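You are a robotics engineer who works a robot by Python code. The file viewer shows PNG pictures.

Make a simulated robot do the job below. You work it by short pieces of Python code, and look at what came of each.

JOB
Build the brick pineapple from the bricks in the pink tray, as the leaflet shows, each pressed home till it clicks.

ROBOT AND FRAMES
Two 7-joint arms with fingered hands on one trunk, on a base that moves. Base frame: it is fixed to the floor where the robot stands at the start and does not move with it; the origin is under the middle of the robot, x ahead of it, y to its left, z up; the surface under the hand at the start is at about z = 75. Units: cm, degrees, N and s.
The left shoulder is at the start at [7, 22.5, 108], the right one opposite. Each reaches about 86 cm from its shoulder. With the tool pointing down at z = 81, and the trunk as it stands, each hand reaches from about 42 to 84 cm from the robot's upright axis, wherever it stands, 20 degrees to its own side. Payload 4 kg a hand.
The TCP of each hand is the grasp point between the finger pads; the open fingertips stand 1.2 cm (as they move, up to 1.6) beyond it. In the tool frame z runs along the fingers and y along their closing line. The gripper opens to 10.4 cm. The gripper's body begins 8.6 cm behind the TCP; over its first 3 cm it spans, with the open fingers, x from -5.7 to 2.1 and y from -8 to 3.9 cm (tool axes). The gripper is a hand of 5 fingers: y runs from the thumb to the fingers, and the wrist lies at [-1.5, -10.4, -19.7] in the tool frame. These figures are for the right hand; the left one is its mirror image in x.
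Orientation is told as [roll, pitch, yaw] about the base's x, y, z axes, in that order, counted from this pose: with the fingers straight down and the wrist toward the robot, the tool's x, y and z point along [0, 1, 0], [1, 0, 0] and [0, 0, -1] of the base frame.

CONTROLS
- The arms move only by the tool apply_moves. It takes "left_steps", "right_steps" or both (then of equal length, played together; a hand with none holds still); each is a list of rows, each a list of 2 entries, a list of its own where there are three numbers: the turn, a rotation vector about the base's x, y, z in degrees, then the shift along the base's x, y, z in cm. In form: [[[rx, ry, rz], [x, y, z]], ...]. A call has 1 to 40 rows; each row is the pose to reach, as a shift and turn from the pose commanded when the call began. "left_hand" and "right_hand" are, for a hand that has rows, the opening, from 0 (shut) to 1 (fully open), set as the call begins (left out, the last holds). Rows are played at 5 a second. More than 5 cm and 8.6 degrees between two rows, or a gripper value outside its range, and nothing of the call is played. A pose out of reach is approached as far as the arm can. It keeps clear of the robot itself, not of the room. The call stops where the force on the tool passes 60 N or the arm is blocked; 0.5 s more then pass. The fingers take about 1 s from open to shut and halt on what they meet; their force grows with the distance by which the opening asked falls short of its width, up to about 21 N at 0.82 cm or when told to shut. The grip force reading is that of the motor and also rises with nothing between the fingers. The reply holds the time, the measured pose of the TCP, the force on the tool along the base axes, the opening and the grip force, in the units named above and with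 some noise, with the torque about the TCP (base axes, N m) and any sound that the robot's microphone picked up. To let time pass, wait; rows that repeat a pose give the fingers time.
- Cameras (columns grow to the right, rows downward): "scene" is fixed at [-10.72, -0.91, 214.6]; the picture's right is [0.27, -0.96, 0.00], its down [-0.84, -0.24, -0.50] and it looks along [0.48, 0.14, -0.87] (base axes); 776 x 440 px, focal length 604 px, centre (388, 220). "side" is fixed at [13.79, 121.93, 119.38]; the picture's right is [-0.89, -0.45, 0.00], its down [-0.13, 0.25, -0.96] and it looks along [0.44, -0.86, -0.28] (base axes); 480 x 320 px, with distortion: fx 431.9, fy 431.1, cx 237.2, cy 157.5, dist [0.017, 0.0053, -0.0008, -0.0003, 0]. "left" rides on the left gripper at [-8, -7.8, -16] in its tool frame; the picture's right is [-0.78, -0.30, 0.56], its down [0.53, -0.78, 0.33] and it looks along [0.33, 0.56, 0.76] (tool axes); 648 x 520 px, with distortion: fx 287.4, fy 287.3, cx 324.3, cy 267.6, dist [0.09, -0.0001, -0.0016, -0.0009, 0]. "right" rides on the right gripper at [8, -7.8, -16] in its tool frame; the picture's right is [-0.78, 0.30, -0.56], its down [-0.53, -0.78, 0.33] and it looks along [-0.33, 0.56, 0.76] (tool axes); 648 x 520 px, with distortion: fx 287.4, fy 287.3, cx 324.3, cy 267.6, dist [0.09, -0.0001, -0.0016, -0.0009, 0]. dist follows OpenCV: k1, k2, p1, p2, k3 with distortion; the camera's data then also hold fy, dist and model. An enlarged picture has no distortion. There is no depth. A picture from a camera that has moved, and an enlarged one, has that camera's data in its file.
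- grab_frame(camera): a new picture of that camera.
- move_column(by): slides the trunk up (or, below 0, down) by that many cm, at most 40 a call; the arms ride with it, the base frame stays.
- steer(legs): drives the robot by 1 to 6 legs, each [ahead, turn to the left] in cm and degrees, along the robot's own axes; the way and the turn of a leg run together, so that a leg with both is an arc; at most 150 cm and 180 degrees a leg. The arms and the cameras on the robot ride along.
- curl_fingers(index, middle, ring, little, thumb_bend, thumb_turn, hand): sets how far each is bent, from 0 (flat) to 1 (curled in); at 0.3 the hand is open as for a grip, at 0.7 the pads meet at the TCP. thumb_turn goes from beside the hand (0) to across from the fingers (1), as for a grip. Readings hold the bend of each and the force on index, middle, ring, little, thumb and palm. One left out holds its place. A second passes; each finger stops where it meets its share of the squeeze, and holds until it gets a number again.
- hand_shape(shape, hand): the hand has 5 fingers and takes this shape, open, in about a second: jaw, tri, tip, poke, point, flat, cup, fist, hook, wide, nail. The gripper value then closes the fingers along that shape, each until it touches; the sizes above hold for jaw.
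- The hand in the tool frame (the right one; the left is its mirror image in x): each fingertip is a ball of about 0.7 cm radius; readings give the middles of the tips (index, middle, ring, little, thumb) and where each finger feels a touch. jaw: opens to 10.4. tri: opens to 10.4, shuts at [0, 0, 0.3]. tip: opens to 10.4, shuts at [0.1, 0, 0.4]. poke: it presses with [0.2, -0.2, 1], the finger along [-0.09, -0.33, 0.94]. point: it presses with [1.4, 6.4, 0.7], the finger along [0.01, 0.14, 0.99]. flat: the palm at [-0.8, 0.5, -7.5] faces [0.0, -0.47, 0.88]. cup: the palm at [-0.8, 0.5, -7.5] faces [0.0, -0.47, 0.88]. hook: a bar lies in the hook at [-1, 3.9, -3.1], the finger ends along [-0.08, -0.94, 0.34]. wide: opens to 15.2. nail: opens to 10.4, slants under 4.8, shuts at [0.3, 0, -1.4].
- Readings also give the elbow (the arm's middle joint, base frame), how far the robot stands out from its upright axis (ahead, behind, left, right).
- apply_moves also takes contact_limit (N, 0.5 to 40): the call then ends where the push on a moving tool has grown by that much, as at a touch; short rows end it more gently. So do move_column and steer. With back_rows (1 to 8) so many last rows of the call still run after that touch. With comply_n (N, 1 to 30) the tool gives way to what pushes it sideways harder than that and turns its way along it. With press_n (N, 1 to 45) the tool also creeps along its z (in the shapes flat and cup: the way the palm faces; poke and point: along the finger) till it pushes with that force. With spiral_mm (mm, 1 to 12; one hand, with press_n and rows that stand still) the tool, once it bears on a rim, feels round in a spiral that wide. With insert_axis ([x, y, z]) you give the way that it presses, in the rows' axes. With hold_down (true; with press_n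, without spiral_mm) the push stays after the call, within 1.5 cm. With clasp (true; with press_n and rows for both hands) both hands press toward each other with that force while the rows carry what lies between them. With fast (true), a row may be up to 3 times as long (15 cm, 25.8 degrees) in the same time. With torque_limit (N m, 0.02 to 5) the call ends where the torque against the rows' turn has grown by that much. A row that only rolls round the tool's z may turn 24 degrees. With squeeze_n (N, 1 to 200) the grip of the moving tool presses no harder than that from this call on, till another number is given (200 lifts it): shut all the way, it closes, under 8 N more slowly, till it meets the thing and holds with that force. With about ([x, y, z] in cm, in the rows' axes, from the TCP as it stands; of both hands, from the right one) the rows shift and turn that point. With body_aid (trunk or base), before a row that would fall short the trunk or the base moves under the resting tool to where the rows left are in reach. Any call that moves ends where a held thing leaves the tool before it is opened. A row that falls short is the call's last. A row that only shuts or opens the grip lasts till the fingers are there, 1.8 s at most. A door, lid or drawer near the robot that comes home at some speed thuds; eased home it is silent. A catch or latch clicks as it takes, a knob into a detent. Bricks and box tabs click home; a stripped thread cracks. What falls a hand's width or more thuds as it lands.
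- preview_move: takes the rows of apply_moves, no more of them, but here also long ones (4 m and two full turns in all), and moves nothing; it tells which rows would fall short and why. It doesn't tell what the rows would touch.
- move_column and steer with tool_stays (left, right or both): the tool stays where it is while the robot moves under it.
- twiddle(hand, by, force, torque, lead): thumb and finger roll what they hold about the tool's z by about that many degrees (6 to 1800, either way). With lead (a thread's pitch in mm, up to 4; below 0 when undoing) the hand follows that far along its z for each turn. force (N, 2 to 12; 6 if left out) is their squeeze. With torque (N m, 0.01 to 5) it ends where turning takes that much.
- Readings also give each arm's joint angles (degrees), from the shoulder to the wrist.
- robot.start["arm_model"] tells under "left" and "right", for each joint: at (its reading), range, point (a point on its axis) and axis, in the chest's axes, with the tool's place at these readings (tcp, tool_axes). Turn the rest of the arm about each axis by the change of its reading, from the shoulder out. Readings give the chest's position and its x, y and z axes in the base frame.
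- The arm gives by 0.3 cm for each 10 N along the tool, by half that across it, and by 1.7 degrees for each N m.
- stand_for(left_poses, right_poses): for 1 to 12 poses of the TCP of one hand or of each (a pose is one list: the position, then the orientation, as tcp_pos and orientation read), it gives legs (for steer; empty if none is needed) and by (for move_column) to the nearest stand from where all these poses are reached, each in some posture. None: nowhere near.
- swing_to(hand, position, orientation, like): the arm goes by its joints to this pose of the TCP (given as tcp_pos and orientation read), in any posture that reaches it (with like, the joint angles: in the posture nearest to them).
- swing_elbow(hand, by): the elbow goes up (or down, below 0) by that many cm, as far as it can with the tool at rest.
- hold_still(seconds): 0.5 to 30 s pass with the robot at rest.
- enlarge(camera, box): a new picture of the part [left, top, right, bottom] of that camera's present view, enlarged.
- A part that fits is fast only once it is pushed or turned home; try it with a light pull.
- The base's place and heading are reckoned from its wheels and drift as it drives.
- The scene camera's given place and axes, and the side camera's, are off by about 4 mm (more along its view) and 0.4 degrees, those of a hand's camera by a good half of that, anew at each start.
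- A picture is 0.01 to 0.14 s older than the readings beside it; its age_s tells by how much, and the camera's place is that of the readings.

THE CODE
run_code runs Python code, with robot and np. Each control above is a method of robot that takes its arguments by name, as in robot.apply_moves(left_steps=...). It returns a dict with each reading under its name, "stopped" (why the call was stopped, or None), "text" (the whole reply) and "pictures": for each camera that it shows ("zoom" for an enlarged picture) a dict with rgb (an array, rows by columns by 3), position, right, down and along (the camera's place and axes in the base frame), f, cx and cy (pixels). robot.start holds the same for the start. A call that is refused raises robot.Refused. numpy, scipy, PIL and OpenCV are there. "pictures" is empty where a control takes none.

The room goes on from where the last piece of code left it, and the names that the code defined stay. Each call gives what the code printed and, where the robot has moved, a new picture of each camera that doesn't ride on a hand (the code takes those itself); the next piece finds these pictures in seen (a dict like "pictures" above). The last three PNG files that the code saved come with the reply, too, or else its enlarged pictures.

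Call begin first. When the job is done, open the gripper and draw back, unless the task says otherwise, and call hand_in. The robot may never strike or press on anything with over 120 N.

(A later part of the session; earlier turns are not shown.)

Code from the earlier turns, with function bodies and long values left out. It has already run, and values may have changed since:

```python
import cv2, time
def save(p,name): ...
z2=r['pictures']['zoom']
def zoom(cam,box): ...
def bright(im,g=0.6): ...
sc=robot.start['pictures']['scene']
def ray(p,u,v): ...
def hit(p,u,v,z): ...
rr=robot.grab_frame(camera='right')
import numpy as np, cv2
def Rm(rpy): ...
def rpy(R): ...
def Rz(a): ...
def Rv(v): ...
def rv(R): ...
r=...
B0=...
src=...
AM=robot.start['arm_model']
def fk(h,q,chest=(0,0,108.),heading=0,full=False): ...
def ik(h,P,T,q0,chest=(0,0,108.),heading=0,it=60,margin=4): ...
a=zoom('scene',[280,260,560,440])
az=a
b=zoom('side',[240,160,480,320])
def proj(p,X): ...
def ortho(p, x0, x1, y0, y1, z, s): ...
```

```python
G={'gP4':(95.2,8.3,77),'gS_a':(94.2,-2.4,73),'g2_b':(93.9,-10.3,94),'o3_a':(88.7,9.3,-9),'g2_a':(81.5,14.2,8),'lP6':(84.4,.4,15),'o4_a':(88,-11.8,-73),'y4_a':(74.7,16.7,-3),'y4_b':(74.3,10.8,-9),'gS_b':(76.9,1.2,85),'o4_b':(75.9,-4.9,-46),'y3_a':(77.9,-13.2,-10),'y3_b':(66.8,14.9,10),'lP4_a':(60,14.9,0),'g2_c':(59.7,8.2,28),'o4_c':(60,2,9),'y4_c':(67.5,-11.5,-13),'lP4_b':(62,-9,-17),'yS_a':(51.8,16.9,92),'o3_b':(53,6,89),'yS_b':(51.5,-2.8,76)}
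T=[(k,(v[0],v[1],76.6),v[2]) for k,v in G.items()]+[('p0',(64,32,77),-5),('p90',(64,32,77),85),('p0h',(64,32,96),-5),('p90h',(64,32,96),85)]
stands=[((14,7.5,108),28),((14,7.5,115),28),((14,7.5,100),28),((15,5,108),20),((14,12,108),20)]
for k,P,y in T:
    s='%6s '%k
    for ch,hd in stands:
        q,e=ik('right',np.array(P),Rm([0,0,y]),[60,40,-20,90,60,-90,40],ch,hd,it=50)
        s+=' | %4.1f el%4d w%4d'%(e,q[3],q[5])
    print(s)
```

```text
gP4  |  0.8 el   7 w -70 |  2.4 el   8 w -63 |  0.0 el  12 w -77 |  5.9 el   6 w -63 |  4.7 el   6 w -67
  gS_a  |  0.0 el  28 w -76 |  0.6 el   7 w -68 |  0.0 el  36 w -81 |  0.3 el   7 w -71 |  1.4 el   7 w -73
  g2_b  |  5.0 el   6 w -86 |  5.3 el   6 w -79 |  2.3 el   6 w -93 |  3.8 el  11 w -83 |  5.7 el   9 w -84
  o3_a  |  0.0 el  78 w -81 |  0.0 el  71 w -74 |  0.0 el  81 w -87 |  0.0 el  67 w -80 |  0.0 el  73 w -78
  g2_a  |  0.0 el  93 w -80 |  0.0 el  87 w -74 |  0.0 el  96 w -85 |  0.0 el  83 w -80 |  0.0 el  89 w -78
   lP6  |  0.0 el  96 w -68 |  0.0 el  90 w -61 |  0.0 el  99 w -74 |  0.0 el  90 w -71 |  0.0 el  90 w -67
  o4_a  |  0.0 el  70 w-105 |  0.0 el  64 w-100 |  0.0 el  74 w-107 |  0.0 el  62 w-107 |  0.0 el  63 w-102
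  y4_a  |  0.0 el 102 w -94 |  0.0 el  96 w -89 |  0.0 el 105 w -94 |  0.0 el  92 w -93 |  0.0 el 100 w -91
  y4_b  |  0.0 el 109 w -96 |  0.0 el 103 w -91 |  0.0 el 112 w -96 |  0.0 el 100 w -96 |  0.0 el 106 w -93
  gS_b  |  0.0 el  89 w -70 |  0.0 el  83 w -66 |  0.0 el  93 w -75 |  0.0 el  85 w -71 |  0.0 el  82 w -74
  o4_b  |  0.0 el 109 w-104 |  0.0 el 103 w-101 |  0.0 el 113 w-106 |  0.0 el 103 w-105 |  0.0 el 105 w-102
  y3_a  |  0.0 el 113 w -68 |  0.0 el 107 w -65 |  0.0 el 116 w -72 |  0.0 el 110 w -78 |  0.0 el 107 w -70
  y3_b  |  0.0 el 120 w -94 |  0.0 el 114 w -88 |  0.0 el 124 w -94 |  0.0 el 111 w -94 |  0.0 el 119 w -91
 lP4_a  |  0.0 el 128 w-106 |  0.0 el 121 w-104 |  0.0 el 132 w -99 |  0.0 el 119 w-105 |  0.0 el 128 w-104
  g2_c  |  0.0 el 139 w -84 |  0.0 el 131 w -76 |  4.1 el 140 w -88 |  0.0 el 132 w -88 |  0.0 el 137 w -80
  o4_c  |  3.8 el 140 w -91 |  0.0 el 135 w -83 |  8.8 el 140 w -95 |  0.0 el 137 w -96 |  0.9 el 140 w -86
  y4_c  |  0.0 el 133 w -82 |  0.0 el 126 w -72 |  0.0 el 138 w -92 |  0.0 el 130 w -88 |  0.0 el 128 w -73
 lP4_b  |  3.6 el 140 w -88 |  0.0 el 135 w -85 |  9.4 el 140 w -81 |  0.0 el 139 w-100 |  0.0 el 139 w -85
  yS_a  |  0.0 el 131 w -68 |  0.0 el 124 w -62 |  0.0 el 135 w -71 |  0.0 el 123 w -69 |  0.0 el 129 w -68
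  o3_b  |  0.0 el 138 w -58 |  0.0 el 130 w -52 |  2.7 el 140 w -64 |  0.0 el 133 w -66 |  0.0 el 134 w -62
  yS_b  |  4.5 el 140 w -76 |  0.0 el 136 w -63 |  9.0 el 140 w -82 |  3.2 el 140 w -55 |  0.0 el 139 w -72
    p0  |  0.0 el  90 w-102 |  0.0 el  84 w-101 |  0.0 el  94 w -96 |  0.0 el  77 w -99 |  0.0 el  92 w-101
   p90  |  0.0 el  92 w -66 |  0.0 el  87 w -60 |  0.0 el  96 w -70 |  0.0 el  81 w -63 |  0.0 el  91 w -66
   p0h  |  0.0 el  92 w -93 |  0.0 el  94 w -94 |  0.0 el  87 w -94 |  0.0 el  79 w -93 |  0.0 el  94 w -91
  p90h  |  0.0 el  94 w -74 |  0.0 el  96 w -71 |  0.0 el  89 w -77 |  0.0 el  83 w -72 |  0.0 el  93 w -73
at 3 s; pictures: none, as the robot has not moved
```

```python
src='''
S={}
def upd(r):
    S.update({k:v for k,v in r.items() if k not in('pictures',)}); 
    S['last']=r; return r
def pose(h): return np.array(S[h+'_tcp_pos'],float),Rm(S[h+'_orientation'])
def extra(r):
    return [l for l in r['text'].split('\\n') if not (l.startswith(('left_','right_','t:','trunk travel','robot x','stands out','chest ')))]
def st(h='right',r=None):
    r=r or S['last']
    print(h[0],'pos',S[h+'_tcp_pos'],'ori',S[h+'_orientation'],'F',S[h+'_contact_force'],'w',S[h+'_width'],'ff',S[h+'_finger forces'],'stop:',r.get('stopped'),extra(r))
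def rows_to(h,P,R,step=3.0,astep=6.0,hold=1):
    p,r=pose(h); d=np.array(P,float)-p; a=rv(R@r.T)
    n=int(max(1,np.ceil(np.linalg.norm(d)/step),np.ceil(np.linalg.norm(a)/astep)))
    rows=[[list(map(float,a*(i+1)/n)),list(map(float,d*(i+1)/n))] for i in range(n)]
    return rows+[rows[-1]]*hold
def mv(h,rows,hand=None,**kw):
    a={h+'_steps':rows}
    if hand is not None: a[h+'_hand']=float(hand)
    return upd(robot.apply_moves(**a,**kw))
def go(h,P,R=None,hand=None,step=3.0,astep=6.0,hold=1,check=True,**kw):
    if R is None: R=pose(h)[1]
    elif np.ndim(R)==0: R=Rm([0,0,R])
    elif np.ndim(R)==1: R=Rm(R)
    rows=rows_to(h,P,R,step,astep,hold)
    r=mv(h,rows,hand,**kw)
    if check and (r['stopped'] or np.linalg.norm(pose(h)[0]-P)>0.6):
        st(h); raise RuntimeError('move fell short')
    return r
def rel(h,d,a=(0,0,0),n=1,hold=1,hand=None,**kw):
    d=np.array(d,float); a=np.array(a,float)
    rows=[[list(map(float,a*(i+1)/n)),list(map(float,d*(i+1)/n))] for i in range(n)]
    return mv(h,rows+[rows[-1]]*hold,hand,**kw)
def still(s=0.5): return upd(robot.hold_still(seconds=s))
def cam(h): return robot.grab_frame(camera=h)['pictures'][h]
'''
open('lib3.py','w').write(src); exec(src)
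r=upd(robot.steer(legs=[[0,28]])); print(r['robot x, y, heading'],r['stopped'],extra(r))
r=upd(robot.steer(legs=[[15.5,0]])); print(r['text'])
```

```text
[0.15, 0.13, 27.6] None []
t: 6.8
left_tcp_pos: [40.6, 56.24, 103.26]
left_orientation: [-0.1, 0.0, 27.6]
left_contact_force: [-0.2, 0.4, 0.4]
left_wrist_torque: [0.04, -0.05, 0.01]
left_width: 10.38
left_gripper_force: 0.1
left_shape: jaw
left_bend: [0.3, 0.3, 0.3, 0.3, 0.3, 0.97]
left_finger forces: [0.0, 0.1, 0.0, 0.0, 0.0, 0.0]
left_fingertips: [[-0.55, 5.7, 0.25], [1.08, 5.93, 0.44], [2.79, 6.06, 0.02], [4.24, 5.69, -1.94], [0.1, -5.89, 0.1]]
left_joint angles: [57.4, 53.4, -14.8, 122.6, 64.3, -115.0, 38.2]
left_elbow: [13.59, 62.16, 98.8]
right_tcp_pos: [65.33, 18.14, 105.37]
right_orientation: [-0.1, -0.1, 27.6]
right_contact_force: [-0.2, -0.2, 0.5]
right_wrist_torque: [0.01, -0.03, -0.01]
right_width: 10.36
right_gripper_force: 0.0
right_shape: jaw
right_bend: [0.3, 0.3, 0.3, 0.3, 0.3, 0.97]
right_finger forces: [0.0, 0.0, 0.1, 0.0, 0.0, 0.0]
right_fingertips: [[0.64, 5.84, 0.27], [-1.15, 5.86, 0.4], [-2.7, 5.91, -0.02], [-4.28, 5.71, -1.88], [0.0, -5.86, 0.12]]
right_joint angles: [82.4, 33.4, -47.1, 114.4, 60.2, -115.2, 60.0]
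right_elbow: [63.58, -11.18, 105.54]
trunk travel left (down, up): [-57.5, 36.5]
robot x, y, heading: [13.94, 7.26, 27.7]
stands out: [58.2, 27.0, 56.8, 47.2]
chest position: [13.61, 7.16, 107.96]
chest axes: [[0.8864, 0.4629, 0.0027], [-0.4629, 0.8864, 0.0], [-0.0024, -0.0012, 1.0]]
at 7 s; pictures: scene, side
```

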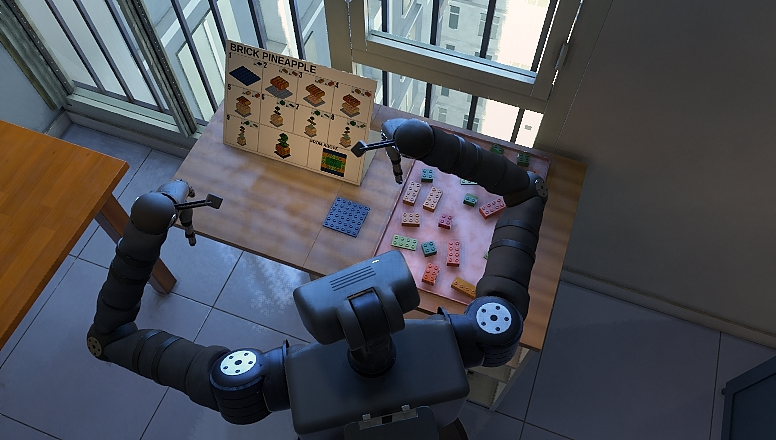

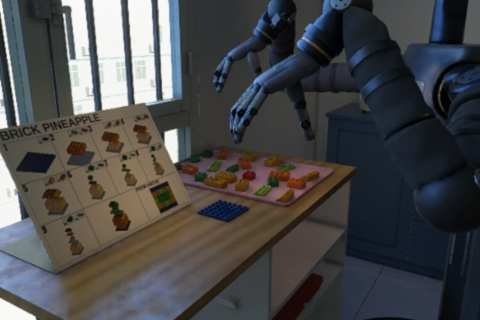

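```python
FT={}
ims=[]
for shp in ['tri','tip','nail']:
    r=upd(robot.hand_shape(shape=shp,hand='right'))
    for o in [1,0.8,0.62,0.46,0.31,0.15,0]:
        r=rel('right',[0,0,0],hand=o,hold=3)
        FT[shp,o]=np.array(r['right_fingertips'])
        print(shp,o,r['right_width'],r['right_fingertips'],r['right_bend'])
        if o==0.31: ims.append(zoom('right',[200,190,460,460])['rgb'])
for i,n in enumerate('abc'): save(bright(ims[i]),n+'.png')
print(ims[0].shape); st()
```

```text
tri 1 10.21 [[0.95, 5.77, 0.28], [-0.93, 5.9, 0.45], [-2.49, -0.71, -5.44], [-3.6, -0.75, -6.24], [-0.01, -6.09, 0.23]] [0.31, 0.3, 0.95, 0.96, 0.3, 0.97]
tri 0.8 8.31 [[0.84, 4.9, 0.36], [-0.81, 4.9, 0.45], [-2.5, -0.68, -5.57], [-3.6, -0.75, -6.24], [0.02, -4.91, 0.28]] [0.38, 0.38, 0.95, 0.96, 0.39, 0.98]
tri 0.62 6.5 [[0.8, 3.93, 0.33], [-0.87, 3.91, 0.38], [-2.54, -0.7, -5.5], [-3.6, -0.75, -6.24], [0.07, -4.02, 0.42]] [0.45, 0.45, 0.95, 0.96, 0.45, 0.99]
tri 0.46 4.81 [[0.94, 3.09, 0.4], [-0.94, 3.11, 0.41], [-2.54, -0.7, -5.5], [-3.7, -0.81, -6.28], [0.01, -3.21, 0.31]] [0.52, 0.52, 0.95, 0.96, 0.51, 1.0]
tri 0.31 3.28 [[0.9, 2.3, 0.39], [-0.94, 2.36, 0.45], [-2.46, -0.72, -5.6], [-3.61, -0.72, -6.17], [0.03, -2.38, 0.34]] [0.57, 0.57, 0.95, 0.96, 0.57, 1.0]
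tri 0.15 1.41 [[0.9, 1.47, 0.47], [-0.82, 1.36, 0.38], [-2.53, -0.69, -5.53], [-3.61, -0.72, -6.17], [0.05, -1.64, 0.32]] [0.63, 0.65, 0.95, 0.96, 0.65, 1.0]
tri 0 0.02 [[0.73, 0.05, 0.37], [-1.04, -0.58, -0.2], [-2.46, -0.72, -6.2], [-3.57, -0.77, -6.71], [-0.03, 0.82, -0.25]] [0.71, 0.75, 0.99, 1.0, 0.76, 1.0]
tip 1 9.83 [[0.07, 5.83, 0.3], [-0.89, -0.42, -4.73], [-2.46, -0.75, -5.58], [-3.56, -0.86, -6.19], [-0.06, -5.89, 0.22]] [0.3, 0.93, 0.95, 0.96, 0.34, 0.97]
tip 0.8 8.1 [[0.0, 4.9, 0.45], [-0.95, -0.25, -4.63], [-2.5, -0.73, -5.46], [-3.68, -0.84, -6.23], [0.0, -4.91, 0.4]] [0.38, 0.93, 0.95, 0.96, 0.39, 0.99]
tip 0.62 6.37 [[0.03, 3.9, 0.35], [-0.81, -0.37, -4.69], [-2.5, -0.73, -5.46], [-3.68, -0.84, -6.23], [-0.01, -4.04, 0.34]] [0.45, 0.93, 0.95, 0.96, 0.45, 1.0]
tip 0.46 4.79 [[-0.01, 3.08, 0.41], [-0.81, -0.37, -4.69], [-2.5, -0.73, -5.46], [-3.68, -0.84, -6.23], [-0.03, -3.14, 0.37]] [0.51, 0.93, 0.95, 0.96, 0.51, 1.0]
tip 0.31 3.51 [[0.01, 2.24, 0.4], [-0.81, -0.37, -4.69], [-2.5, -0.73, -5.46], [-3.61, -0.78, -6.17], [0.01, -2.42, 0.29]] [0.57, 0.93, 0.95, 0.96, 0.56, 1.0]
tip 0.15 1.53 [[-0.01, 1.43, 0.44], [-0.92, -0.27, -4.73], [-2.5, -0.73, -5.46], [-3.65, -0.76, -6.13], [-0.08, -1.63, 0.31]] [0.64, 0.93, 0.95, 0.96, 0.64, 1.0]
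tip 0 0.0 [[0.18, 0.42, 0.43], [-0.93, -0.35, -5.49], [-2.56, -0.7, -6.33], [-3.57, -0.67, -6.81], [-0.17, -0.29, 0.3]] [0.7, 0.98, 1.0, 1.0, 0.7, 1.0]
nail 1 10.28 [[-0.02, 5.72, 0.22], [-0.86, -0.38, -4.73], [-2.46, -0.72, -5.65], [-3.57, -0.84, -6.21], [-0.02, -5.94, 0.18]] [0.31, 0.93, 0.95, 0.96, 0.33, 0.97]
nail 0.8 8.86 [[-0.04, 4.13, 0.74], [-0.94, -0.34, -4.78], [-2.46, -0.72, -5.65], [-3.57, -0.84, -6.21], [-0.04, -4.07, 0.33]] [0.4, 0.94, 0.95, 0.97, 0.4, 0.99]
nail 0.62 6.47 [[0.02, 3.94, -0.19], [-0.87, -0.4, -4.71], [-2.5, -0.7, -5.51], [-3.68, -0.93, -6.18], [-0.26, -4.03, -0.2]] [0.47, 0.93, 0.95, 0.96, 0.39, 1.0]
nail 0.46 4.78 [[0.16, 3.02, -1.42], [-0.87, -0.38, -4.75], [-2.5, -0.7, -5.51], [-3.68, -0.93, -6.18], [0.1, -3.18, -1.36]] [0.6, 0.93, 0.95, 0.96, 0.38, 1.0]
nail 0.31 3.25 [[0.28, 2.35, -1.44], [-0.88, -0.4, -4.67], [-2.5, -0.7, -5.51], [-3.62, -0.82, -6.18], [0.14, -2.43, -1.48]] [0.7, 0.93, 0.95, 0.96, 0.5, 1.0]
nail 0.15 1.64 [[0.34, 1.59, -1.39], [-0.88, -0.4, -4.67], [-2.5, -0.74, -5.51], [-3.72, -0.79, -6.17], [0.13, -1.58, -1.45]] [0.73, 0.93, 0.95, 0.96, 0.5, 1.0]
nail 0 0.01 [[0.52, 0.31, -1.4], [-0.76, -0.36, -5.02], [-2.48, -0.73, -5.89], [-3.62, -0.76, -6.53], [0.21, -0.5, -1.6]] [0.77, 0.96, 0.98, 0.99, 0.51, 1.0]
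(520, 648, 3)
r pos [65.46, 18.26, 105.11] ori [-0.1, 0.0, 27.6] F [-0.6, 0.0, 0.1] w 0.01 ff [0.0, 0.0, 0.1, 0.0, 0.1, 0.0] stop: None ["right joints allow a turn about the tool's z of: [140.0, -200.0]"]
at 45 s; pictures: scene, side, a.png, b.png, c.png
```

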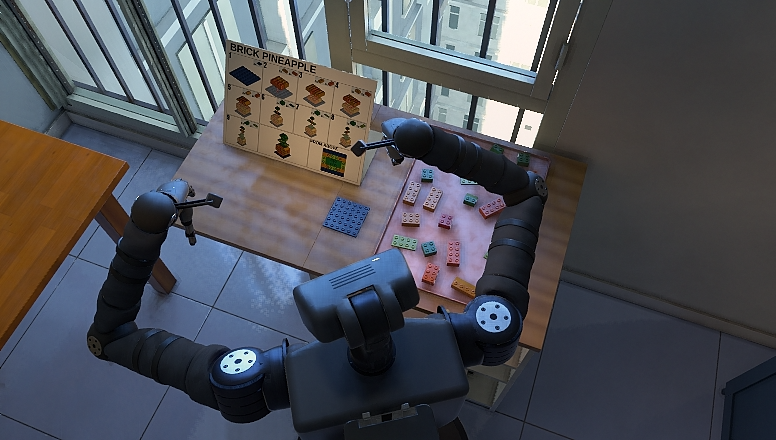

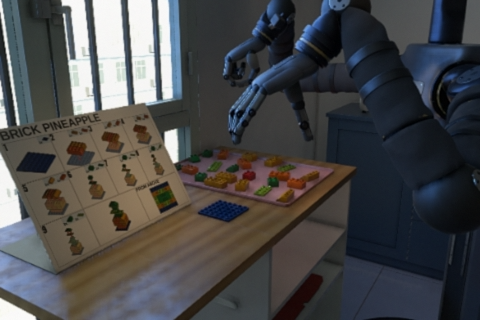

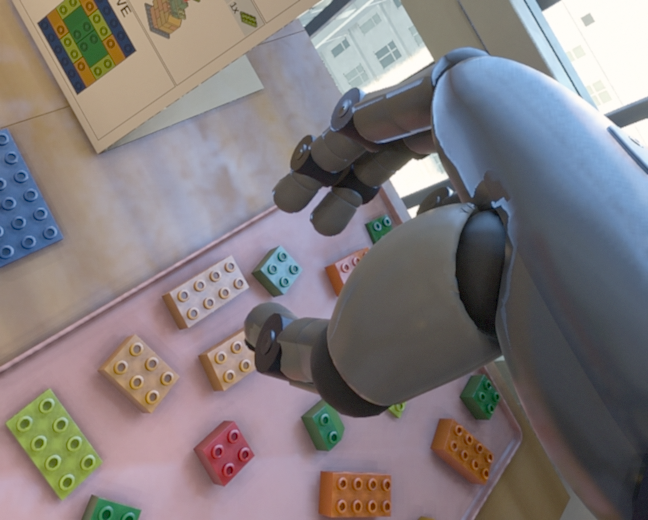

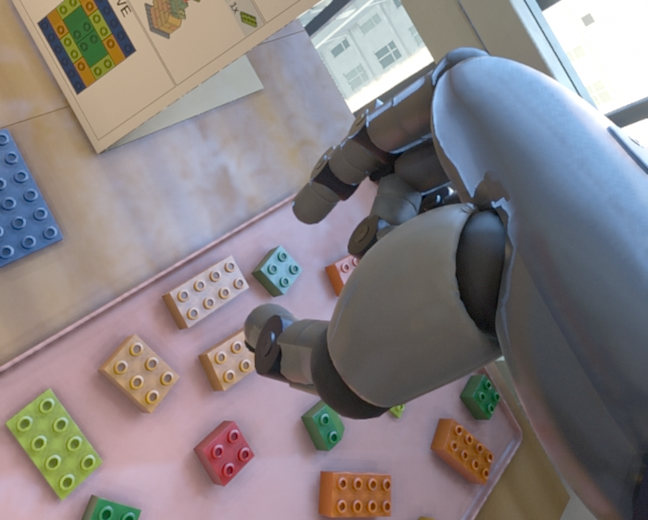

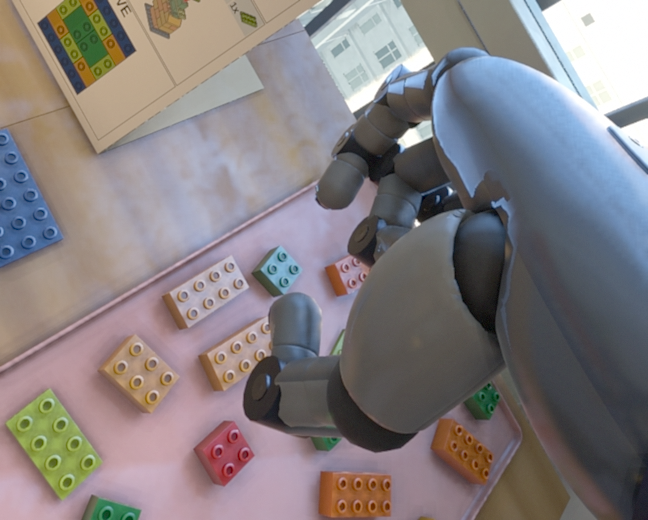

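```python
upd(robot.hand_shape(shape='tri',hand='right'))
go('right',[64,22,92],40,hand=0.7); st()
go('right',[66,24,85],40); still(); st(); print(S['right_joint angles'],S['right_elbow'],S['chest position'])
p=cam('right'); save(p,'a.png')
def zoom_at(h,X,half,p=None):
    # enlarged picture around the world point X; half = half size in cm
    p=p or cam(h); uv=proj(p,X)[0]; d=(np.array(X)-p['position'])@p['along']; s=half*p['f']/d
    H,W=p['rgb'].shape[:2]; sx=s*W/H
    cx=np.clip(uv[0],sx,W-sx); cy=np.clip(uv[1],s,H-s)
    return zoom(h,[cx-sx,cy-s,cx+sx,cy+s])
z=zoom_at('right',[64,32,75.8],8,p); save(z,'b.png'); print({k:v for k,v in z.items() if k!='rgb'})
P,R=pose('right'); print(R.T@(p['position']-P),R.T@p['right'],R.T@p['down'],R.T@p['along'])
```

```text
r pos [64.13, 22.06, 91.83] ori [-0.1, 0.1, 40.0] F [-0.1, -0.5, -0.7] w 7.22 ff [0.0, 0.1, 0.0, 0.0, 0.1, 0.1] stop: None ["right joints allow a turn about the tool's z of: [140.0, -210.0]"]
r pos [66.01, 23.9, 85.24] ori [0.3, 0.2, 39.9] F [0.4, 1.0, 0.3] w 7.22 ff [0.1, 0.0, 0.1, 0.0, 0.0, 0.0] stop: None []
[67.5, 37.7, -69.3, 113.6, 45.1, -82.4, 57.4] [61.8, -14.05, 98.35] [13.84, 7.25, 108.33]
{'position': array([ 54.94,  25.28, 101.31]), 'right': array([ 0.727, -0.407,  0.554]), 'down': array([-0.254, -0.908, -0.334]), 'along': array([ 0.638,  0.102, -0.763]), 'f': 849.0, 'cx': 648.5, 'cy': 255.7, 'age_s': 0.095}
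[  8.243  -7.663 -16.   ] [-0.775  0.295 -0.559] [-0.536 -0.776  0.334] [-0.335  0.558  0.759]
at 50 s; pictures: scene, side, a.png, b.png
```

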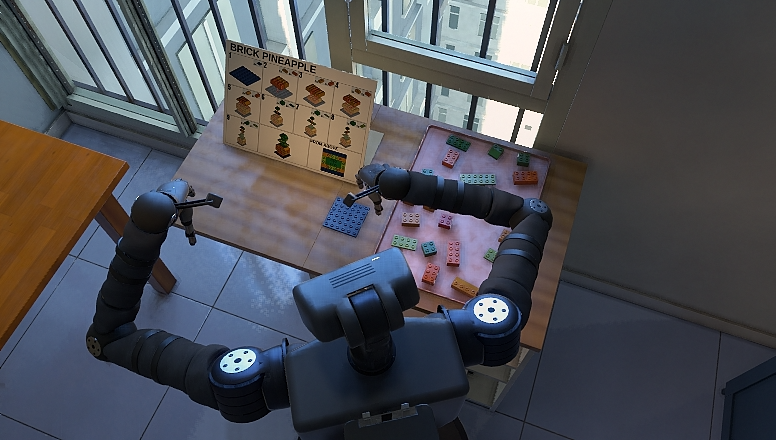

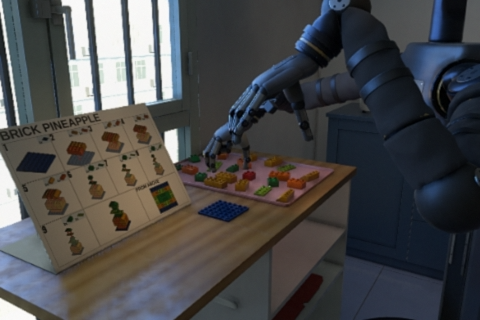

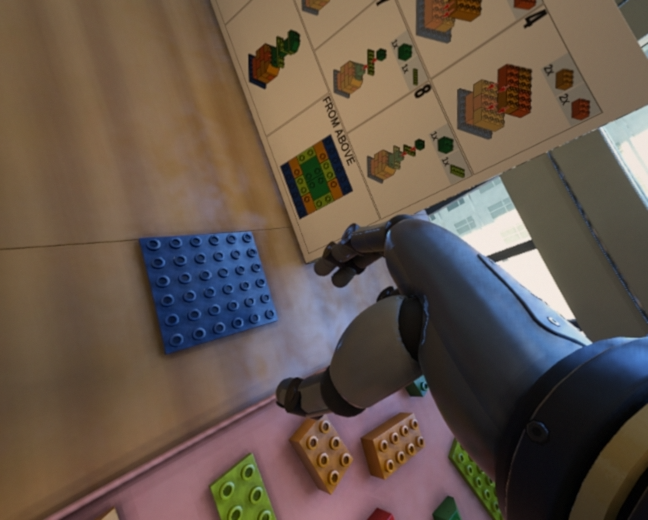

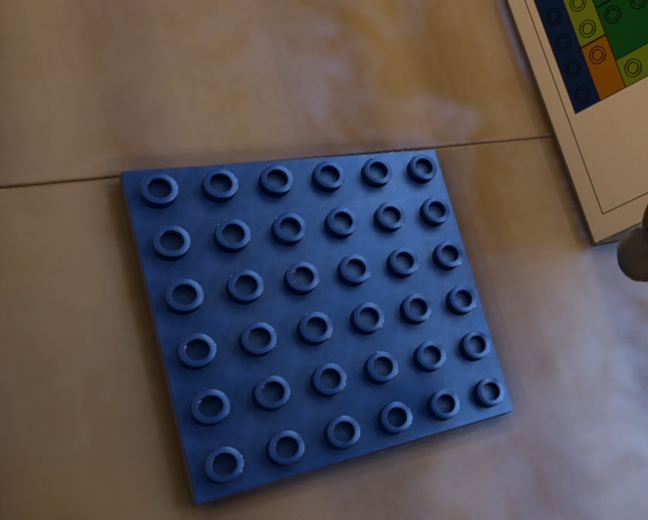

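```python
z=zoom('right',[140,290,220,355]); save(bright(z['rgb'],0.5),'a.png')
z=zoom('right',[285,400,400,495]); save(bright(z['rgb'],0.8),'b.png')
z=zoom('side',[190,190,260,230]); save(bright(z['rgb'],0.5),'c.png')
```

```text
at 50 s; pictures: a.png, b.png, c.png
```

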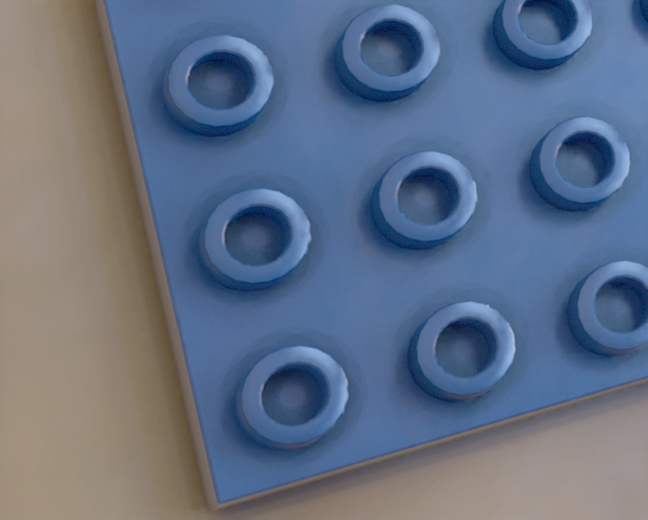

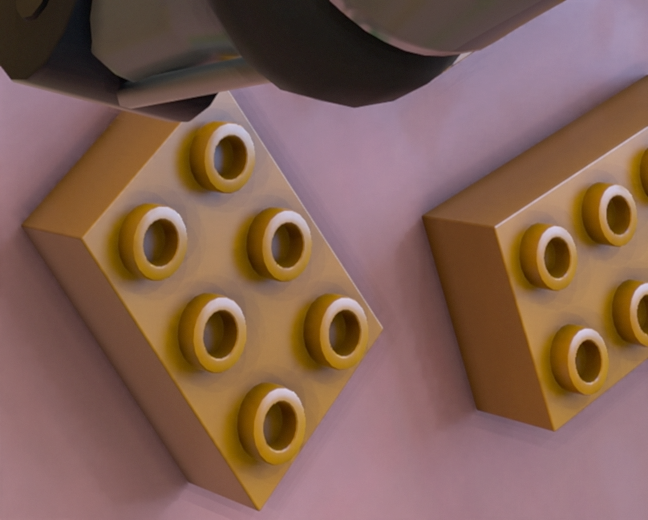

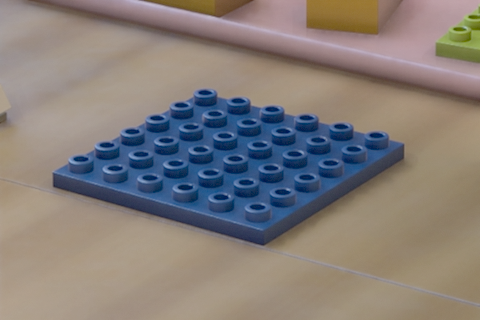

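```python
CAL=[]
def snap(h,X,half):
    still(0.5); p=cam(h); z=zoom_at(h,X,half,p)
    z['tool']=pose(h); z['q']=list(S[h+'_joint angles']); z['chest']=list(S['chest position']); z['cax']=np.array(S['chest axes']); z['hand']=h; z['ft']=np.array(S[h+'_fingertips'])
    return z
PC=np.array([64,32,75.8])
poses=[([66,24,85],[0,0,40]),([66,24,83],[0,0,10]),([64,24,83],[0,0,-5]),([62,28,90],[0,0,-5]),([62,30,96],[0,0,-5]),([64,29,92],[0,0,40]),([66,29,92],[0,0,85]),([69,26,83],[0,0,85]),([68,24,84],[0,0,110]),([66,22,86],[15,0,70]),([66,22,86],[0,15,50]),([66,22,86],[-12,-10,50]),([60,18,90],[0,0,40])]
for P,o in poses:
    go('right',P,o)
    z=snap('right',PC,7.5); CAL.append(z); P_,R_=z['tool']
    print(P,o,S['right_tcp_pos'],S['right_orientation'],R_.T@(z['position']-P_),rv(R_.T@np.stack([z['right'],z['down'],z['along']],1)),S['right_elbow'],S['chest position'])
def sheet(ims,cols=4,scale=0.5):
    ims=[cv2.resize(i['rgb'] if isinstance(i,dict) else i,None,fx=scale,fy=scale,interpolation=cv2.INTER_AREA) for i in ims]
    while len(ims)%cols: ims.append(np.zeros_like(ims[0]))
    return np.vstack([np.hstack(ims[i:i+cols]) for i in range(0,len(ims),cols)])
save(bright(sheet(CAL),0.7),'a.png')
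```

```text
[66, 24, 85] [0, 0, 40] [65.9, 24.03, 84.94] [0.1, -0.4, 40.0] [  8.062  -7.689 -16.11 ] [-38.519  38.456 143.641] [61.35, -14.13, 98.4] [13.85, 7.25, 108.33]
[66, 24, 83] [0, 0, 10] [66.14, 24.03, 83.13] [-0.1, 0.2, 10.4] [  8.028  -7.941 -15.966] [-38.54   38.512 143.698] [61.89, -9.49, 96.61] [13.8, 7.31, 107.97]
[64, 24, 83] [0, 0, -5] [63.89, 23.98, 83.01] [-0.1, 0.0, -5.2] [  8.045  -7.944 -15.924] [-38.638  38.587 143.692] [61.34, -6.13, 97.23] [13.74, 7.16, 107.84]
[62, 28, 90] [0, 0, -5] [61.98, 27.96, 89.89] [-0.1, 0.0, -5.2] [  8.004  -7.85  -16.084] [-38.571  38.549 143.711] [62.49, -1.66, 106.77] [13.8, 7.2, 107.7]
[62, 30, 96] [0, 0, -5] [62.14, 30.23, 95.98] [-0.2, -0.1, -4.7] [  7.889  -7.809 -16.041] [-38.601  38.531 143.714] [61.32, 0.49, 114.62] [13.81, 7.27, 107.97]
[64, 29, 92] [0, 0, 40] [64.01, 28.82, 91.99] [0.0, -0.2, 39.7] [  8.139  -7.743 -16.217] [-38.51   38.277 143.561] [63.41, -9.43, 112.0] [13.83, 7.27, 107.83]
[66, 29, 92] [0, 0, 85] [65.71, 29.11, 92.07] [0.3, 0.4, 84.9] [  8.085  -7.995 -16.012] [-38.562  38.457 143.637] [63.35, -12.1, 109.55] [13.82, 7.19, 108.43]
[69, 26, 83] [0, 0, 85] [69.02, 25.85, 83.04] [0.0, -0.1, 84.9] [  8.018  -7.775 -16.164] [-38.544  38.607 143.535] [62.92, -15.08, 105.17] [13.81, 7.2, 108.45]
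[68, 24, 84] [0, 0, 110] [68.17, 23.88, 83.92] [0.0, -0.3, 110.5] [  7.944  -7.601 -16.02 ] [-38.615  38.43  143.672] [62.94, -14.78, 103.66] [13.82, 7.19, 108.45]
[66, 22, 86] [15, 0, 70] [65.94, 21.96, 85.97] [15.2, 0.3, 69.8] [  8.383  -7.644 -15.971] [-38.621  38.399 143.635] [61.54, -20.29, 105.9] [13.84, 7.29, 107.5]
[66, 22, 86] [0, 15, 50] [66.04, 22.22, 86.07] [-0.1, 14.9, 50.2] [  8.141  -7.933 -16.012] [-38.735  38.397 143.523] [63.17, -13.63, 109.9] [13.84, 7.29, 107.5]
[66, 22, 86] [-12, -10, 50] [65.92, 21.9, 85.96] [-12.0, -9.9, 49.7] [  8.059  -7.704 -16.07 ] [-38.611  38.469 143.669] [62.84, -16.35, 108.74] [13.85, 7.21, 107.36]
[60, 18, 90] [0, 0, 40] [60.06, 17.92, 89.99] [0.2, -0.4, 40.1] [  8.314  -7.707 -16.075] [-38.878  38.363 143.634] [61.31, -19.66, 111.07] [13.79, 7.24, 107.47]
at 75 s; pictures: scene, side, a.png
```

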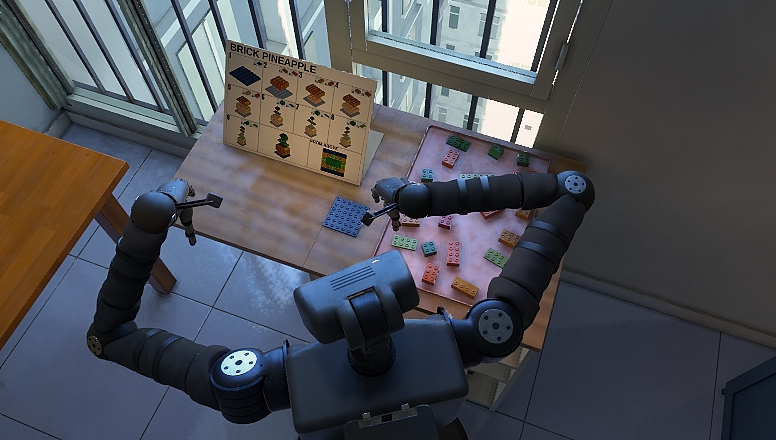

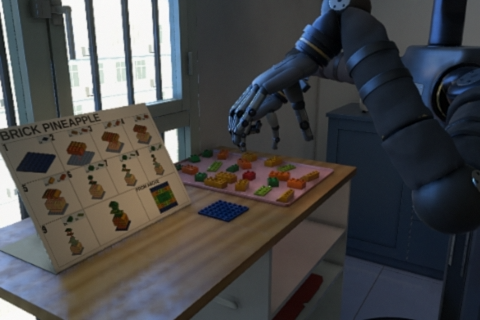

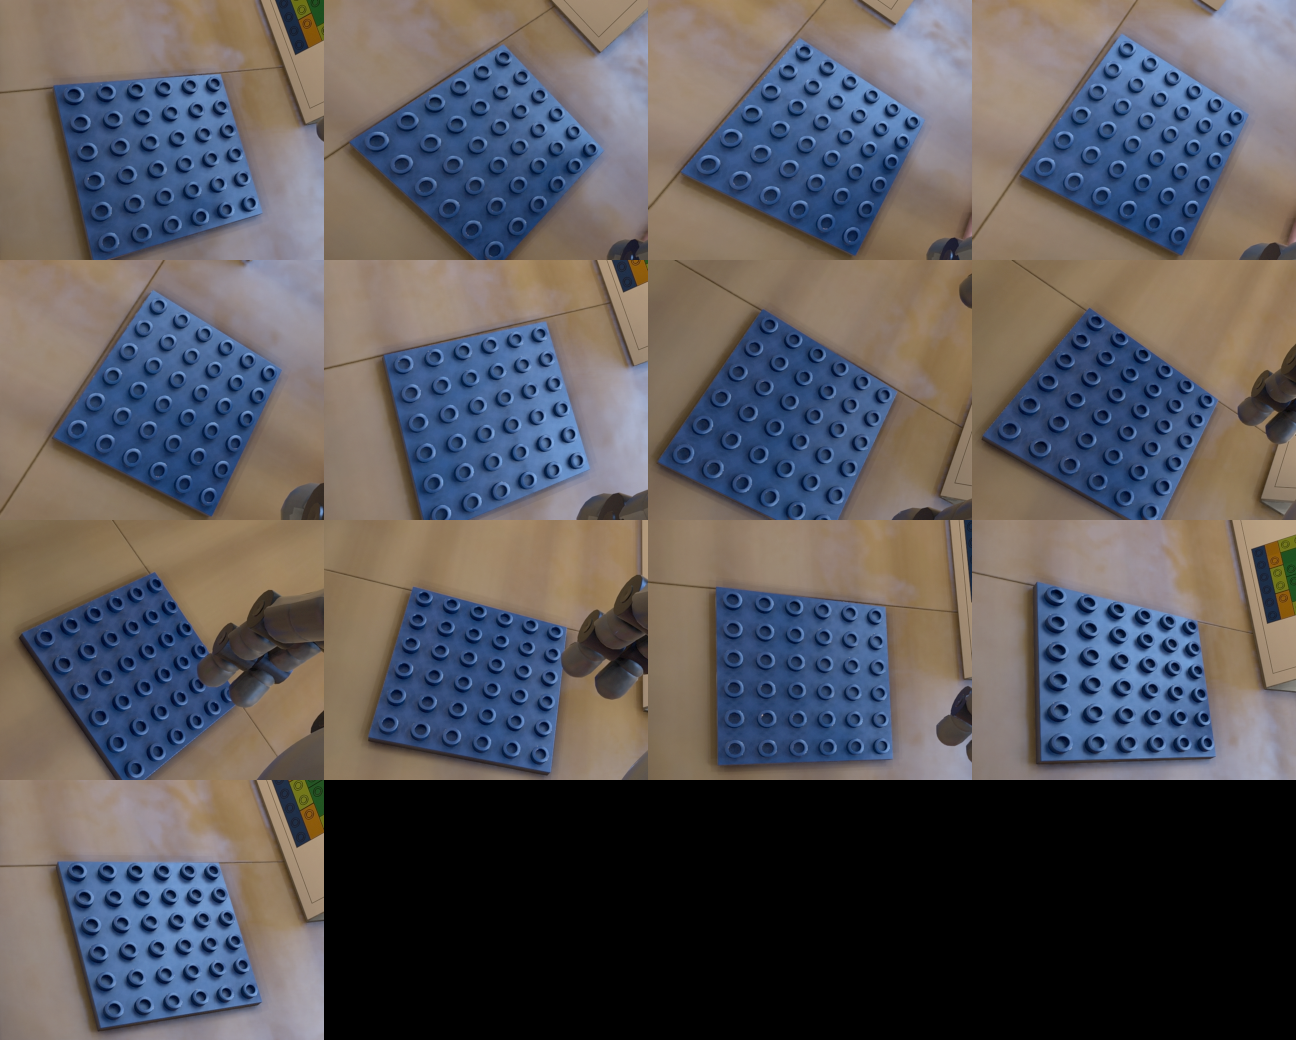

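```python
src='''
from scipy.ndimage import map_coordinates, gaussian_filter
from scipy.optimize import least_squares
DIM=dict(p=1.6,gap=0.02,ro=0.47,ri=0.29,sh=0.34,H=1.92,h=0.64,lip=0.35)
class Part:
    # origin: middle of the bottom; x along nx studs; slope falls toward +y (last row has no studs)
    def __init__(s,nx,ny,plate=False,slope=False,D=None,ds=0.16):
        D=D or DIM; s.D=D; s.nx,s.ny,s.plate,s.slope=nx,ny,plate,slope
        p=D['p']; a=nx*p/2-D['gap']; b=ny*p/2-D['gap']; H=D['h'] if plate else D['H']; s.a,s.b,s.H=a,b,H
        prof=[(-b,0),(b,0),(b,D['lip']),(b-p+D['gap'],H),(-b,H)] if slope else [(-b,0),(b,0),(b,H),(-b,H)]
        n=len(prof); s.planes=[(np.array([1.,0,0]),a),(np.array([-1.,0,0]),a)]
        segs=[]
        for i in range(n):
            (y0,z0),(y1,z1)=prof[i],prof[(i+1)%n]; nn=np.array([0,z1-z0,-(y1-y0)]); nn/=np.linalg.norm(nn)
            s.planes.append((nn,nn@np.array([0,y0,z0])))
            segs.append(((-a,y0,z0),(a,y0,z0)))
            for x in(-a,a): segs.append(((x,y0,z0),(x,y1,z1)))
        s.segs=np.array(segs,float)
        s.studs=np.array([((i-(nx-1)/2)*p,(j-(ny-1)/2)*p) for i in range(nx) for j in range(ny-(1 if slope else 0))])
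        X=[];T=[];K=[]
        for A,B in s.segs:
            L=np.linalg.norm(B-A); m=max(2,int(L/ds))
            for t in (np.arange(m)+.5)/m: X.append(A+(B-A)*t); T.append((B-A)/L); K.append(0 if max(A[2],B[2])>0 else 4)
        for c in s.studs:
            for k,(r,z,m) in enumerate([(D['ri'],H+D['sh'],12),(D['ro'],H+D['sh'],16),(D['ro'],H,16)]):
                for t in np.arange(m)*2*np.pi/m:
                    X.append((c[0]+r*np.cos(t),c[1]+r*np.sin(t),z)); T.append((-np.sin(t),np.cos(t),0)); K.append(k+1)
        s.X,s.T,s.K=np.array(X),np.array(T),np.array(K)
    def blocks(s,X,C,eps=0.015):
        # X points, C camera, in the part's frame: is the sight line blocked by this part
        d=C-X; t0=np.zeros(len(X)); t1=np.ones(len(X))
        for n,o in s.planes:
            num=(o-eps)-X@n; den=d@n; den=np.where(np.abs(den)<1e-9,1e-9,den); t=num/den
            t1=np.where(den>0,np.minimum(t1,t),t1); t0=np.where(den<0,np.maximum(t0,t),t0)
        bl=t0<t1
        dz=np.where(np.abs(d[:,2])<1e-9,1e-9,d[:,2]); ta=(s.H-X[:,2])/dz; tb=(s.H+s.D['sh']-eps-X[:,2])/dz
        lo=np.maximum(np.minimum(ta,tb),0); hi=np.maximum(ta,tb); dd=(d[:,:2]**2).sum(1)+1e-12
        for c in s.studs:
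            t=np.clip(((c-X[:,:2])*d[:,:2]).sum(1)/dd,lo,np.maximum(hi,lo))
            bl|=(hi>lo)&(np.linalg.norm(X[:,:2]+d[:,:2]*t[:,None]-c,axis=1)<s.D['ro']-eps)
        return bl
def prep(p,sig):
    c=p.setdefault('_c',{})
    if sig not in c:
        im=(p['rgb'].astype(np.float32)/255)**0.6*255
        c[sig]=cv2.GaussianBlur(im,(0,0),sig)
    return c[sig]
def samp(im,uv):
    sh=uv.shape[:-1]; u=uv.reshape(-1,2).astype(np.float32); n=len(u); m=int(np.ceil(n/1000))*1000
    u=np.vstack([u,np.zeros((m-n,2),np.float32)]).reshape(-1,1000,2)
    o=cv2.remap(im,u[...,0].copy(),u[...,1].copy(),cv2.INTER_LINEAR,borderMode=cv2.BORDER_REPLICATE)
    return o.reshape(m,-1)[:n].reshape(*sh,-1)
OFF=0.5
def visible(part,t,R,p,others=()):
    C=np.array(p['position']); v=~part.blocks(part.X,R.T@(C-t)); W=part.X@R.T+t
    for o,to,Ro in others: v&=~o.blocks((W-to)@Ro,Ro.T@(C-to))
    uv=proj(p,W); H,Wd=p['rgb'].shape[:2]
    v&=(uv[:,0]>4)&(uv[:,0]<Wd-4)&(uv[:,1]>4)&(uv[:,1]<H-4)
    if 'mask' in p:
        ii=np.clip(uv.astype(int),0,[Wd-1,H-1]); v&=~p['mask'][ii[:,1],ii[:,0]]
    if 'caps' in p:
        for A,B,r in p['caps']: v&=segdist(W,C,A,B)>r
    return v
def segdist(W,C,A,B):
    out=np.full(len(W),1e9); d=C-W; dd=(d*d).sum(1)
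    for s in np.linspace(0,1,8):
        Q=A+(B-A)*s; t=np.clip(((Q-W)*d).sum(1)/dd,0,1); out=np.minimum(out,np.linalg.norm(W+d*t[:,None]-Q,axis=1))
    return out
def normals(p,W,T):
    uv=proj(p,W); tt=proj(p,W+T*0.01)-uv; tt/=np.linalg.norm(tt,axis=1,keepdims=True)+1e-12
    return uv,np.stack([-tt[:,1],tt[:,0]],1)
def escore(part,t,R,p,v,sig):
    W=part.X[v]@R.T+t; uv,n=normals(p,W,part.T[v]@R.T); im=prep(p,sig); uv=uv-OFF
    g=np.linalg.norm(samp(im,uv+n*sig)-samp(im,uv-n*sig),axis=-1)
    return np.sqrt(g).mean()
def match(part,t,R,p,rng,others=(),sig=0.8,kinds=(0,1,2,3,4)):
    v=visible(part,t,R,p,others)&np.isin(part.K,kinds); idx=np.where(v)[0]
    if len(idx)==0: return idx,np.zeros((0,2)),np.zeros((0,2)),np.zeros(0)
    W=part.X[idx]@R.T+t; uv,n=normals(p,W,part.T[idx]@R.T)
    pxcm=p['f']/((t-p['position'])@p['along']); L=max(rng*pxcm,1.5)
    s=np.arange(-np.ceil(L)-1,np.ceil(L)+1.01,0.5); im=prep(p,sig)
    pr=samp(im,uv[:,None]+n[:,None]*s[None,:,None]-OFF)
    g=np.linalg.norm(pr[:,2:]-pr[:,:-2],axis=-1); s=s[1:-1]
    pk=np.zeros_like(g); pk[:,1:-1]=np.where((g[:,1:-1]>=g[:,2:])&(g[:,1:-1]>=g[:,:-2]),g[:,1:-1],0)
    k=np.argmax(np.sqrt(pk)*np.exp(-0.5*(s/(L*0.7))**2),1); k=np.clip(k,1,len(s)-2); ar=np.arange(len(k))
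    a,b,c=g[ar,k-1],g[ar,k],g[ar,k+1]; dd=np.clip(0.5*(a-c)/np.minimum(a-2*b+c,-1e-6),-1,1)*0.5
    w=np.clip((pk[ar,k]-1.5)/6,0,1)
    return idx,uv+n*(s[k]+dd)[:,None],n,w
def fit(part,t,R,views,dof=(0,1,5),rngs=(0.2,0.14,0.1,0.07,0.05,0.04),others=(),prior=None,kinds=(0,1,2,3,4)):
    t=np.array(t,float); R=np.array(R); dof=list(dof); t00,R00=t.copy(),R.copy()
    for rng in rngs:
        M=[(p,)+match(part,t,R,p,rng,others,kinds=kinds) for p in views]
        def res(x):
            y=np.zeros(6); y[dof]=x; R2=Rv(y[3:])@R; t2=t+y[:3]; out=[]
            for p,idx,q,n,w in M:
                if len(idx): out.append(((proj(p,part.X[idx]@R2.T+t2)-q)*n).sum(1)*np.sqrt(w)*((t-p['position'])@p['along'])/p['f'])
            if prior is not None: out.append(np.r_[t2-t00,rv(R2@R00.T)]*prior)
            return np.concatenate(out)
        o=least_squares(res,np.zeros(len(dof)),loss='cauchy',f_scale=rng*0.3,diff_step=None,max_nfev=12,x_scale=np.array([1,1,1,15,15,15.])[dof])
        y=np.zeros(6); y[dof]=o.x; R=Rv(y[3:])@R; t=t+y[:3]
    w=np.concatenate([m[4] for m in M]); r=np.abs(res(np.zeros(len(dof))) if False else o.fun)[:len(w)]
    q=float(((w>0.3)&(r<0.02)).mean())
    return t,R,q
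def search(part,t,R,p,dx=0.8,da=0,step=0.12,astep=3,others=()):
    pxcm=p['f']/((t-p['position'])@p['along']); sig=max(1,round(pxcm*0.045)); best=(-1,None,None); im=prep(p,sig)
    g=np.arange(-dx,dx+1e-6,step); D=np.array([(x,y,0) for x in g for y in g])
    for a in np.arange(-da,da+1e-6,astep):
        R2=Rz(a)@R; v=np.where(visible(part,t,R2,p,others))[0]; v=v[::max(1,len(v)//350)]
        W=part.X[v]@R2.T+t; uv,n=normals(p,W,part.T[v]@R2.T)
        U=proj(p,(W[None]+D[:,None]).reshape(-1,3)).reshape(len(D),len(v),2)-OFF
        s=np.sqrt(np.linalg.norm(samp(im,U+n*sig)-samp(im,U-n*sig),axis=-1)).mean(1); k=s.argmax()
        if s[k]>best[0]: best=(s[k],t+D[k],R2)
    return best[1],best[2]
def draw(p,items,g=0.7,others=(),col=(255,255,0)):
    im=bright(p['rgb'],g).copy()
    for i,(part,t,R) in enumerate(items):
        v=visible(part,t,R,p,list(others)+[o for j,o in enumerate(items) if j!=i])
        for u in proj(p,part.X[v]@R.T+t): cv2.circle(im,(int((u[0]-OFF)*16),int((u[1]-OFF)*16)),12,col,-1,cv2.LINE_AA,4)
    return im
def yaw_of(R): return np.degrees(np.arctan2(R[1,0],R[0,0]))
'''
open('lib4.py','w').write(src); exec(src)
PL=Part(6,6,plate=True)
t0=time.time()
p=CAL[0]
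print(hit(p,110,172,75.64),hit(p,442,146,75.64))
t,R=search(PL,np.array([64,32,75.]),Rz(-5),p,dx=1.6,da=3,step=0.1,astep=1.5); print(t,yaw_of(R),time.time()-t0)
t,R,q=fit(PL,t,R,[p],dof=range(6)); print(t,rv(R),q,time.time()-t0)
save(draw(p,[(PL,t,R)]),'a.png')
```

```text
[59.967 35.721 75.64 ] [69.419 34.693 75.64 ]
[64.1 30.5 75. ] -6.5 1.063859224319458
[64.08  30.476 75.042] [-0.533  0.493 -6.802] 0.709101725163593 1.373929500579834
at 75 s; pictures: a.png
```

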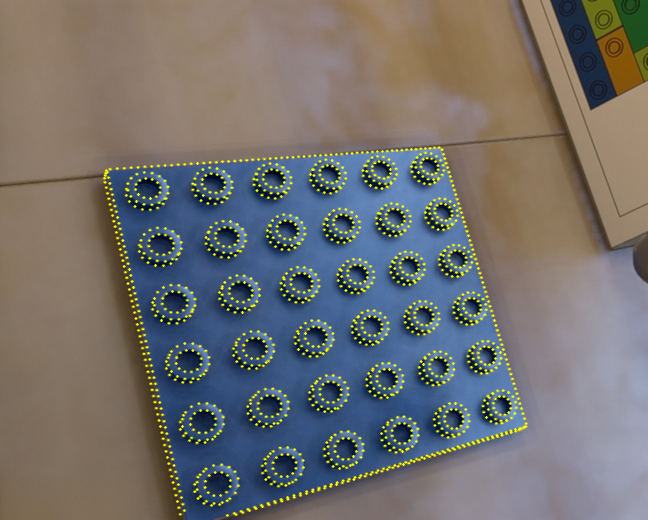

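```python
tP,RP=t.copy(),Rz(-6.8)
FITS=[]
for p in CAL:
    t,R=search(PL,tP,RP,p,dx=0.7,da=0,step=0.08)
    t,R,q=fit(PL,t,R,[p],dof=range(6),rngs=(0.14,0.1,0.1,0.07,0.07,0.05,0.04)); FITS.append((t,R)); print(t,rv(R),round(q,2))
# tune dims
for key,vals in dict(ro=[.44,.455,.47,.485],ri=[.26,.275,.29,.305],sh=[.28,.31,.34,.37,.4],gap=[0,0.02,0.04],h=[0.56,0.6,0.64,0.68]).items():
    out=[]
    for v in vals:
        D=dict(DIM); D[key]=v; Pt=Part(6,6,plate=True,D=D); qs=[]
        for i in (1,2,8,11,12):
            t,R=FITS[i]; t=t+np.array([0,0,(0.64-D['h'])+(0.34-D['sh'])*0.7]); t,R,q=fit(Pt,t,R,[CAL[i]],dof=range(6),rngs=(0.06,0.05,0.05)); qs.append(q)
        out.append(round(np.mean(qs),3))
    print(key,vals,out)
```

```text
[64.078 30.475 75.045] [-0.538  0.506 -6.798] 0.71
[64.02  30.549 74.954] [-0.079  0.787 -6.785] 0.75
[64.049 30.547 74.911] [ 0.188  0.57  -6.85 ] 0.72
[64.035 30.595 74.893] [ 0.23   0.685 -6.881] 0.76
[64.08  30.502 74.888] [ 0.006  0.545 -6.903] 0.75
[64.069 30.393 74.777] [-0.235  0.212 -6.742] 0.47
[64.059 30.118 75.016] [-0.638  0.343 -6.81 ] 0.82
[64.141 30.395 74.997] [-0.295  0.141 -6.743] 0.82
[64.324 30.384 74.933] [-0.265 -0.167 -6.879] 0.73
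[63.878 30.428 74.939] [-0.299  0.31  -6.663] 0.82
[64.006 30.339 75.02 ] [-0.269  0.465 -6.727] 0.77
[64.235 30.428 74.968] [-0.404  0.275 -6.946] 0.71
[63.98  30.462 74.907] [-0.448  0.337 -6.908] 0.73
ro [0.44, 0.455, 0.47, 0.485] [np.float64(0.529), np.float64(0.668), np.float64(0.734), np.float64(0.668)]
ri [0.26, 0.275, 0.29, 0.305] [np.float64(0.595), np.float64(0.639), np.float64(0.734), np.float64(0.71)]
sh [0.28, 0.31, 0.34, 0.37, 0.4] [np.float64(0.642), np.float64(0.668), np.float64(0.734), np.float64(0.821), np.float64(0.848)]
gap [0, 0.02, 0.04] [np.float64(0.701), np.float64(0.734), np.float64(0.728)]
h [0.56, 0.6, 0.64, 0.68] [np.float64(0.71), np.float64(0.724), np.float64(0.734), np.float64(0.736)]
at 75 s; pictures: none, as the robot has not moved
```

```python
def tune(key,vals):
    out=[]
    for v in vals:
        D=dict(DIM); D[key]=v; Pt=Part(6,6,plate=True,D=D); qs=[]
        for i in (1,2,8,11,12):
            t,R=FITS[i]; t=t+np.array([0,0,(DIM['h']-D['h'])+(DIM['sh']-D['sh'])*0.7]); t,R,q=fit(Pt,t,R,[CAL[i]],dof=range(6),rngs=(0.06,0.05,0.05)); qs.append(q)
        out.append(round(float(np.mean(qs)),3))
    print(key,vals,out)
DIM['sh']=0.4; PL=Part(6,6,plate=True)
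def refit():
    global FITS
    FITS=[]
    for p in CAL:
        t,R=search(PL,tP,RP,p,dx=0.7,da=0,step=0.08)
        t,R,q=fit(PL,t,R,[p],dof=range(6),rngs=(0.14,0.14,0.1,0.1,0.07,0.07,0.05,0.05,0.04)); FITS.append((t,R)); print(t,rv(R),round(q,2))
refit()
tune('sh',[.38,.39,.4,.42,.44]); tune('ro',[.46,.47,.48]); tune('ri',[.28,.29,.3,.31]); tune('gap',[0.01,0.02,0.03]); tune('h',[.6,.64,.68,.72])
```

```text
[64.092 30.484 74.971] [-0.294  0.261 -6.787] 0.81
[64.027 30.55  74.903] [ 0.041  0.484 -6.774] 0.82
[64.054 30.547 74.866] [ 0.08   0.355 -6.858] 0.81
[64.045 30.591 74.835] [ 0.077  0.417 -6.875] 0.85
[64.091 30.496 74.82 ] [-0.075  0.223 -6.879] 0.82
[64.093 30.384 74.66 ] [-0.363  0.031 -6.79 ] 0.46
[64.066 30.126 74.949] [-0.537  0.041 -6.849] 0.86
[64.143 30.399 74.939] [-0.381 -0.004 -6.781] 0.91
[64.324 30.385 74.881] [-0.299 -0.134 -6.883] 0.86
[63.882 30.437 74.873] [-0.359  0.166 -6.694] 0.89
[64.01  30.339 74.972] [-0.226  0.172 -6.759] 0.82
[64.269 30.448 74.864] [-0.318  0.141 -6.957] 0.86
[64.015 30.487 74.794] [-0.386  0.186 -6.925] 0.89
sh [0.38, 0.39, 0.4, 0.42, 0.44] [0.837, 0.846, 0.847, 0.847, 0.82]
ro [0.46, 0.47, 0.48] [0.841, 0.847, 0.777]
ri [0.28, 0.29, 0.3, 0.31] [0.797, 0.847, 0.835, 0.776]
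gap [0.01, 0.02, 0.03] [0.831, 0.847, 0.851]
h [0.6, 0.64, 0.68, 0.72] [0.849, 0.847, 0.843, 0.828]
at 75 s; pictures: none, as the robot has not moved
```

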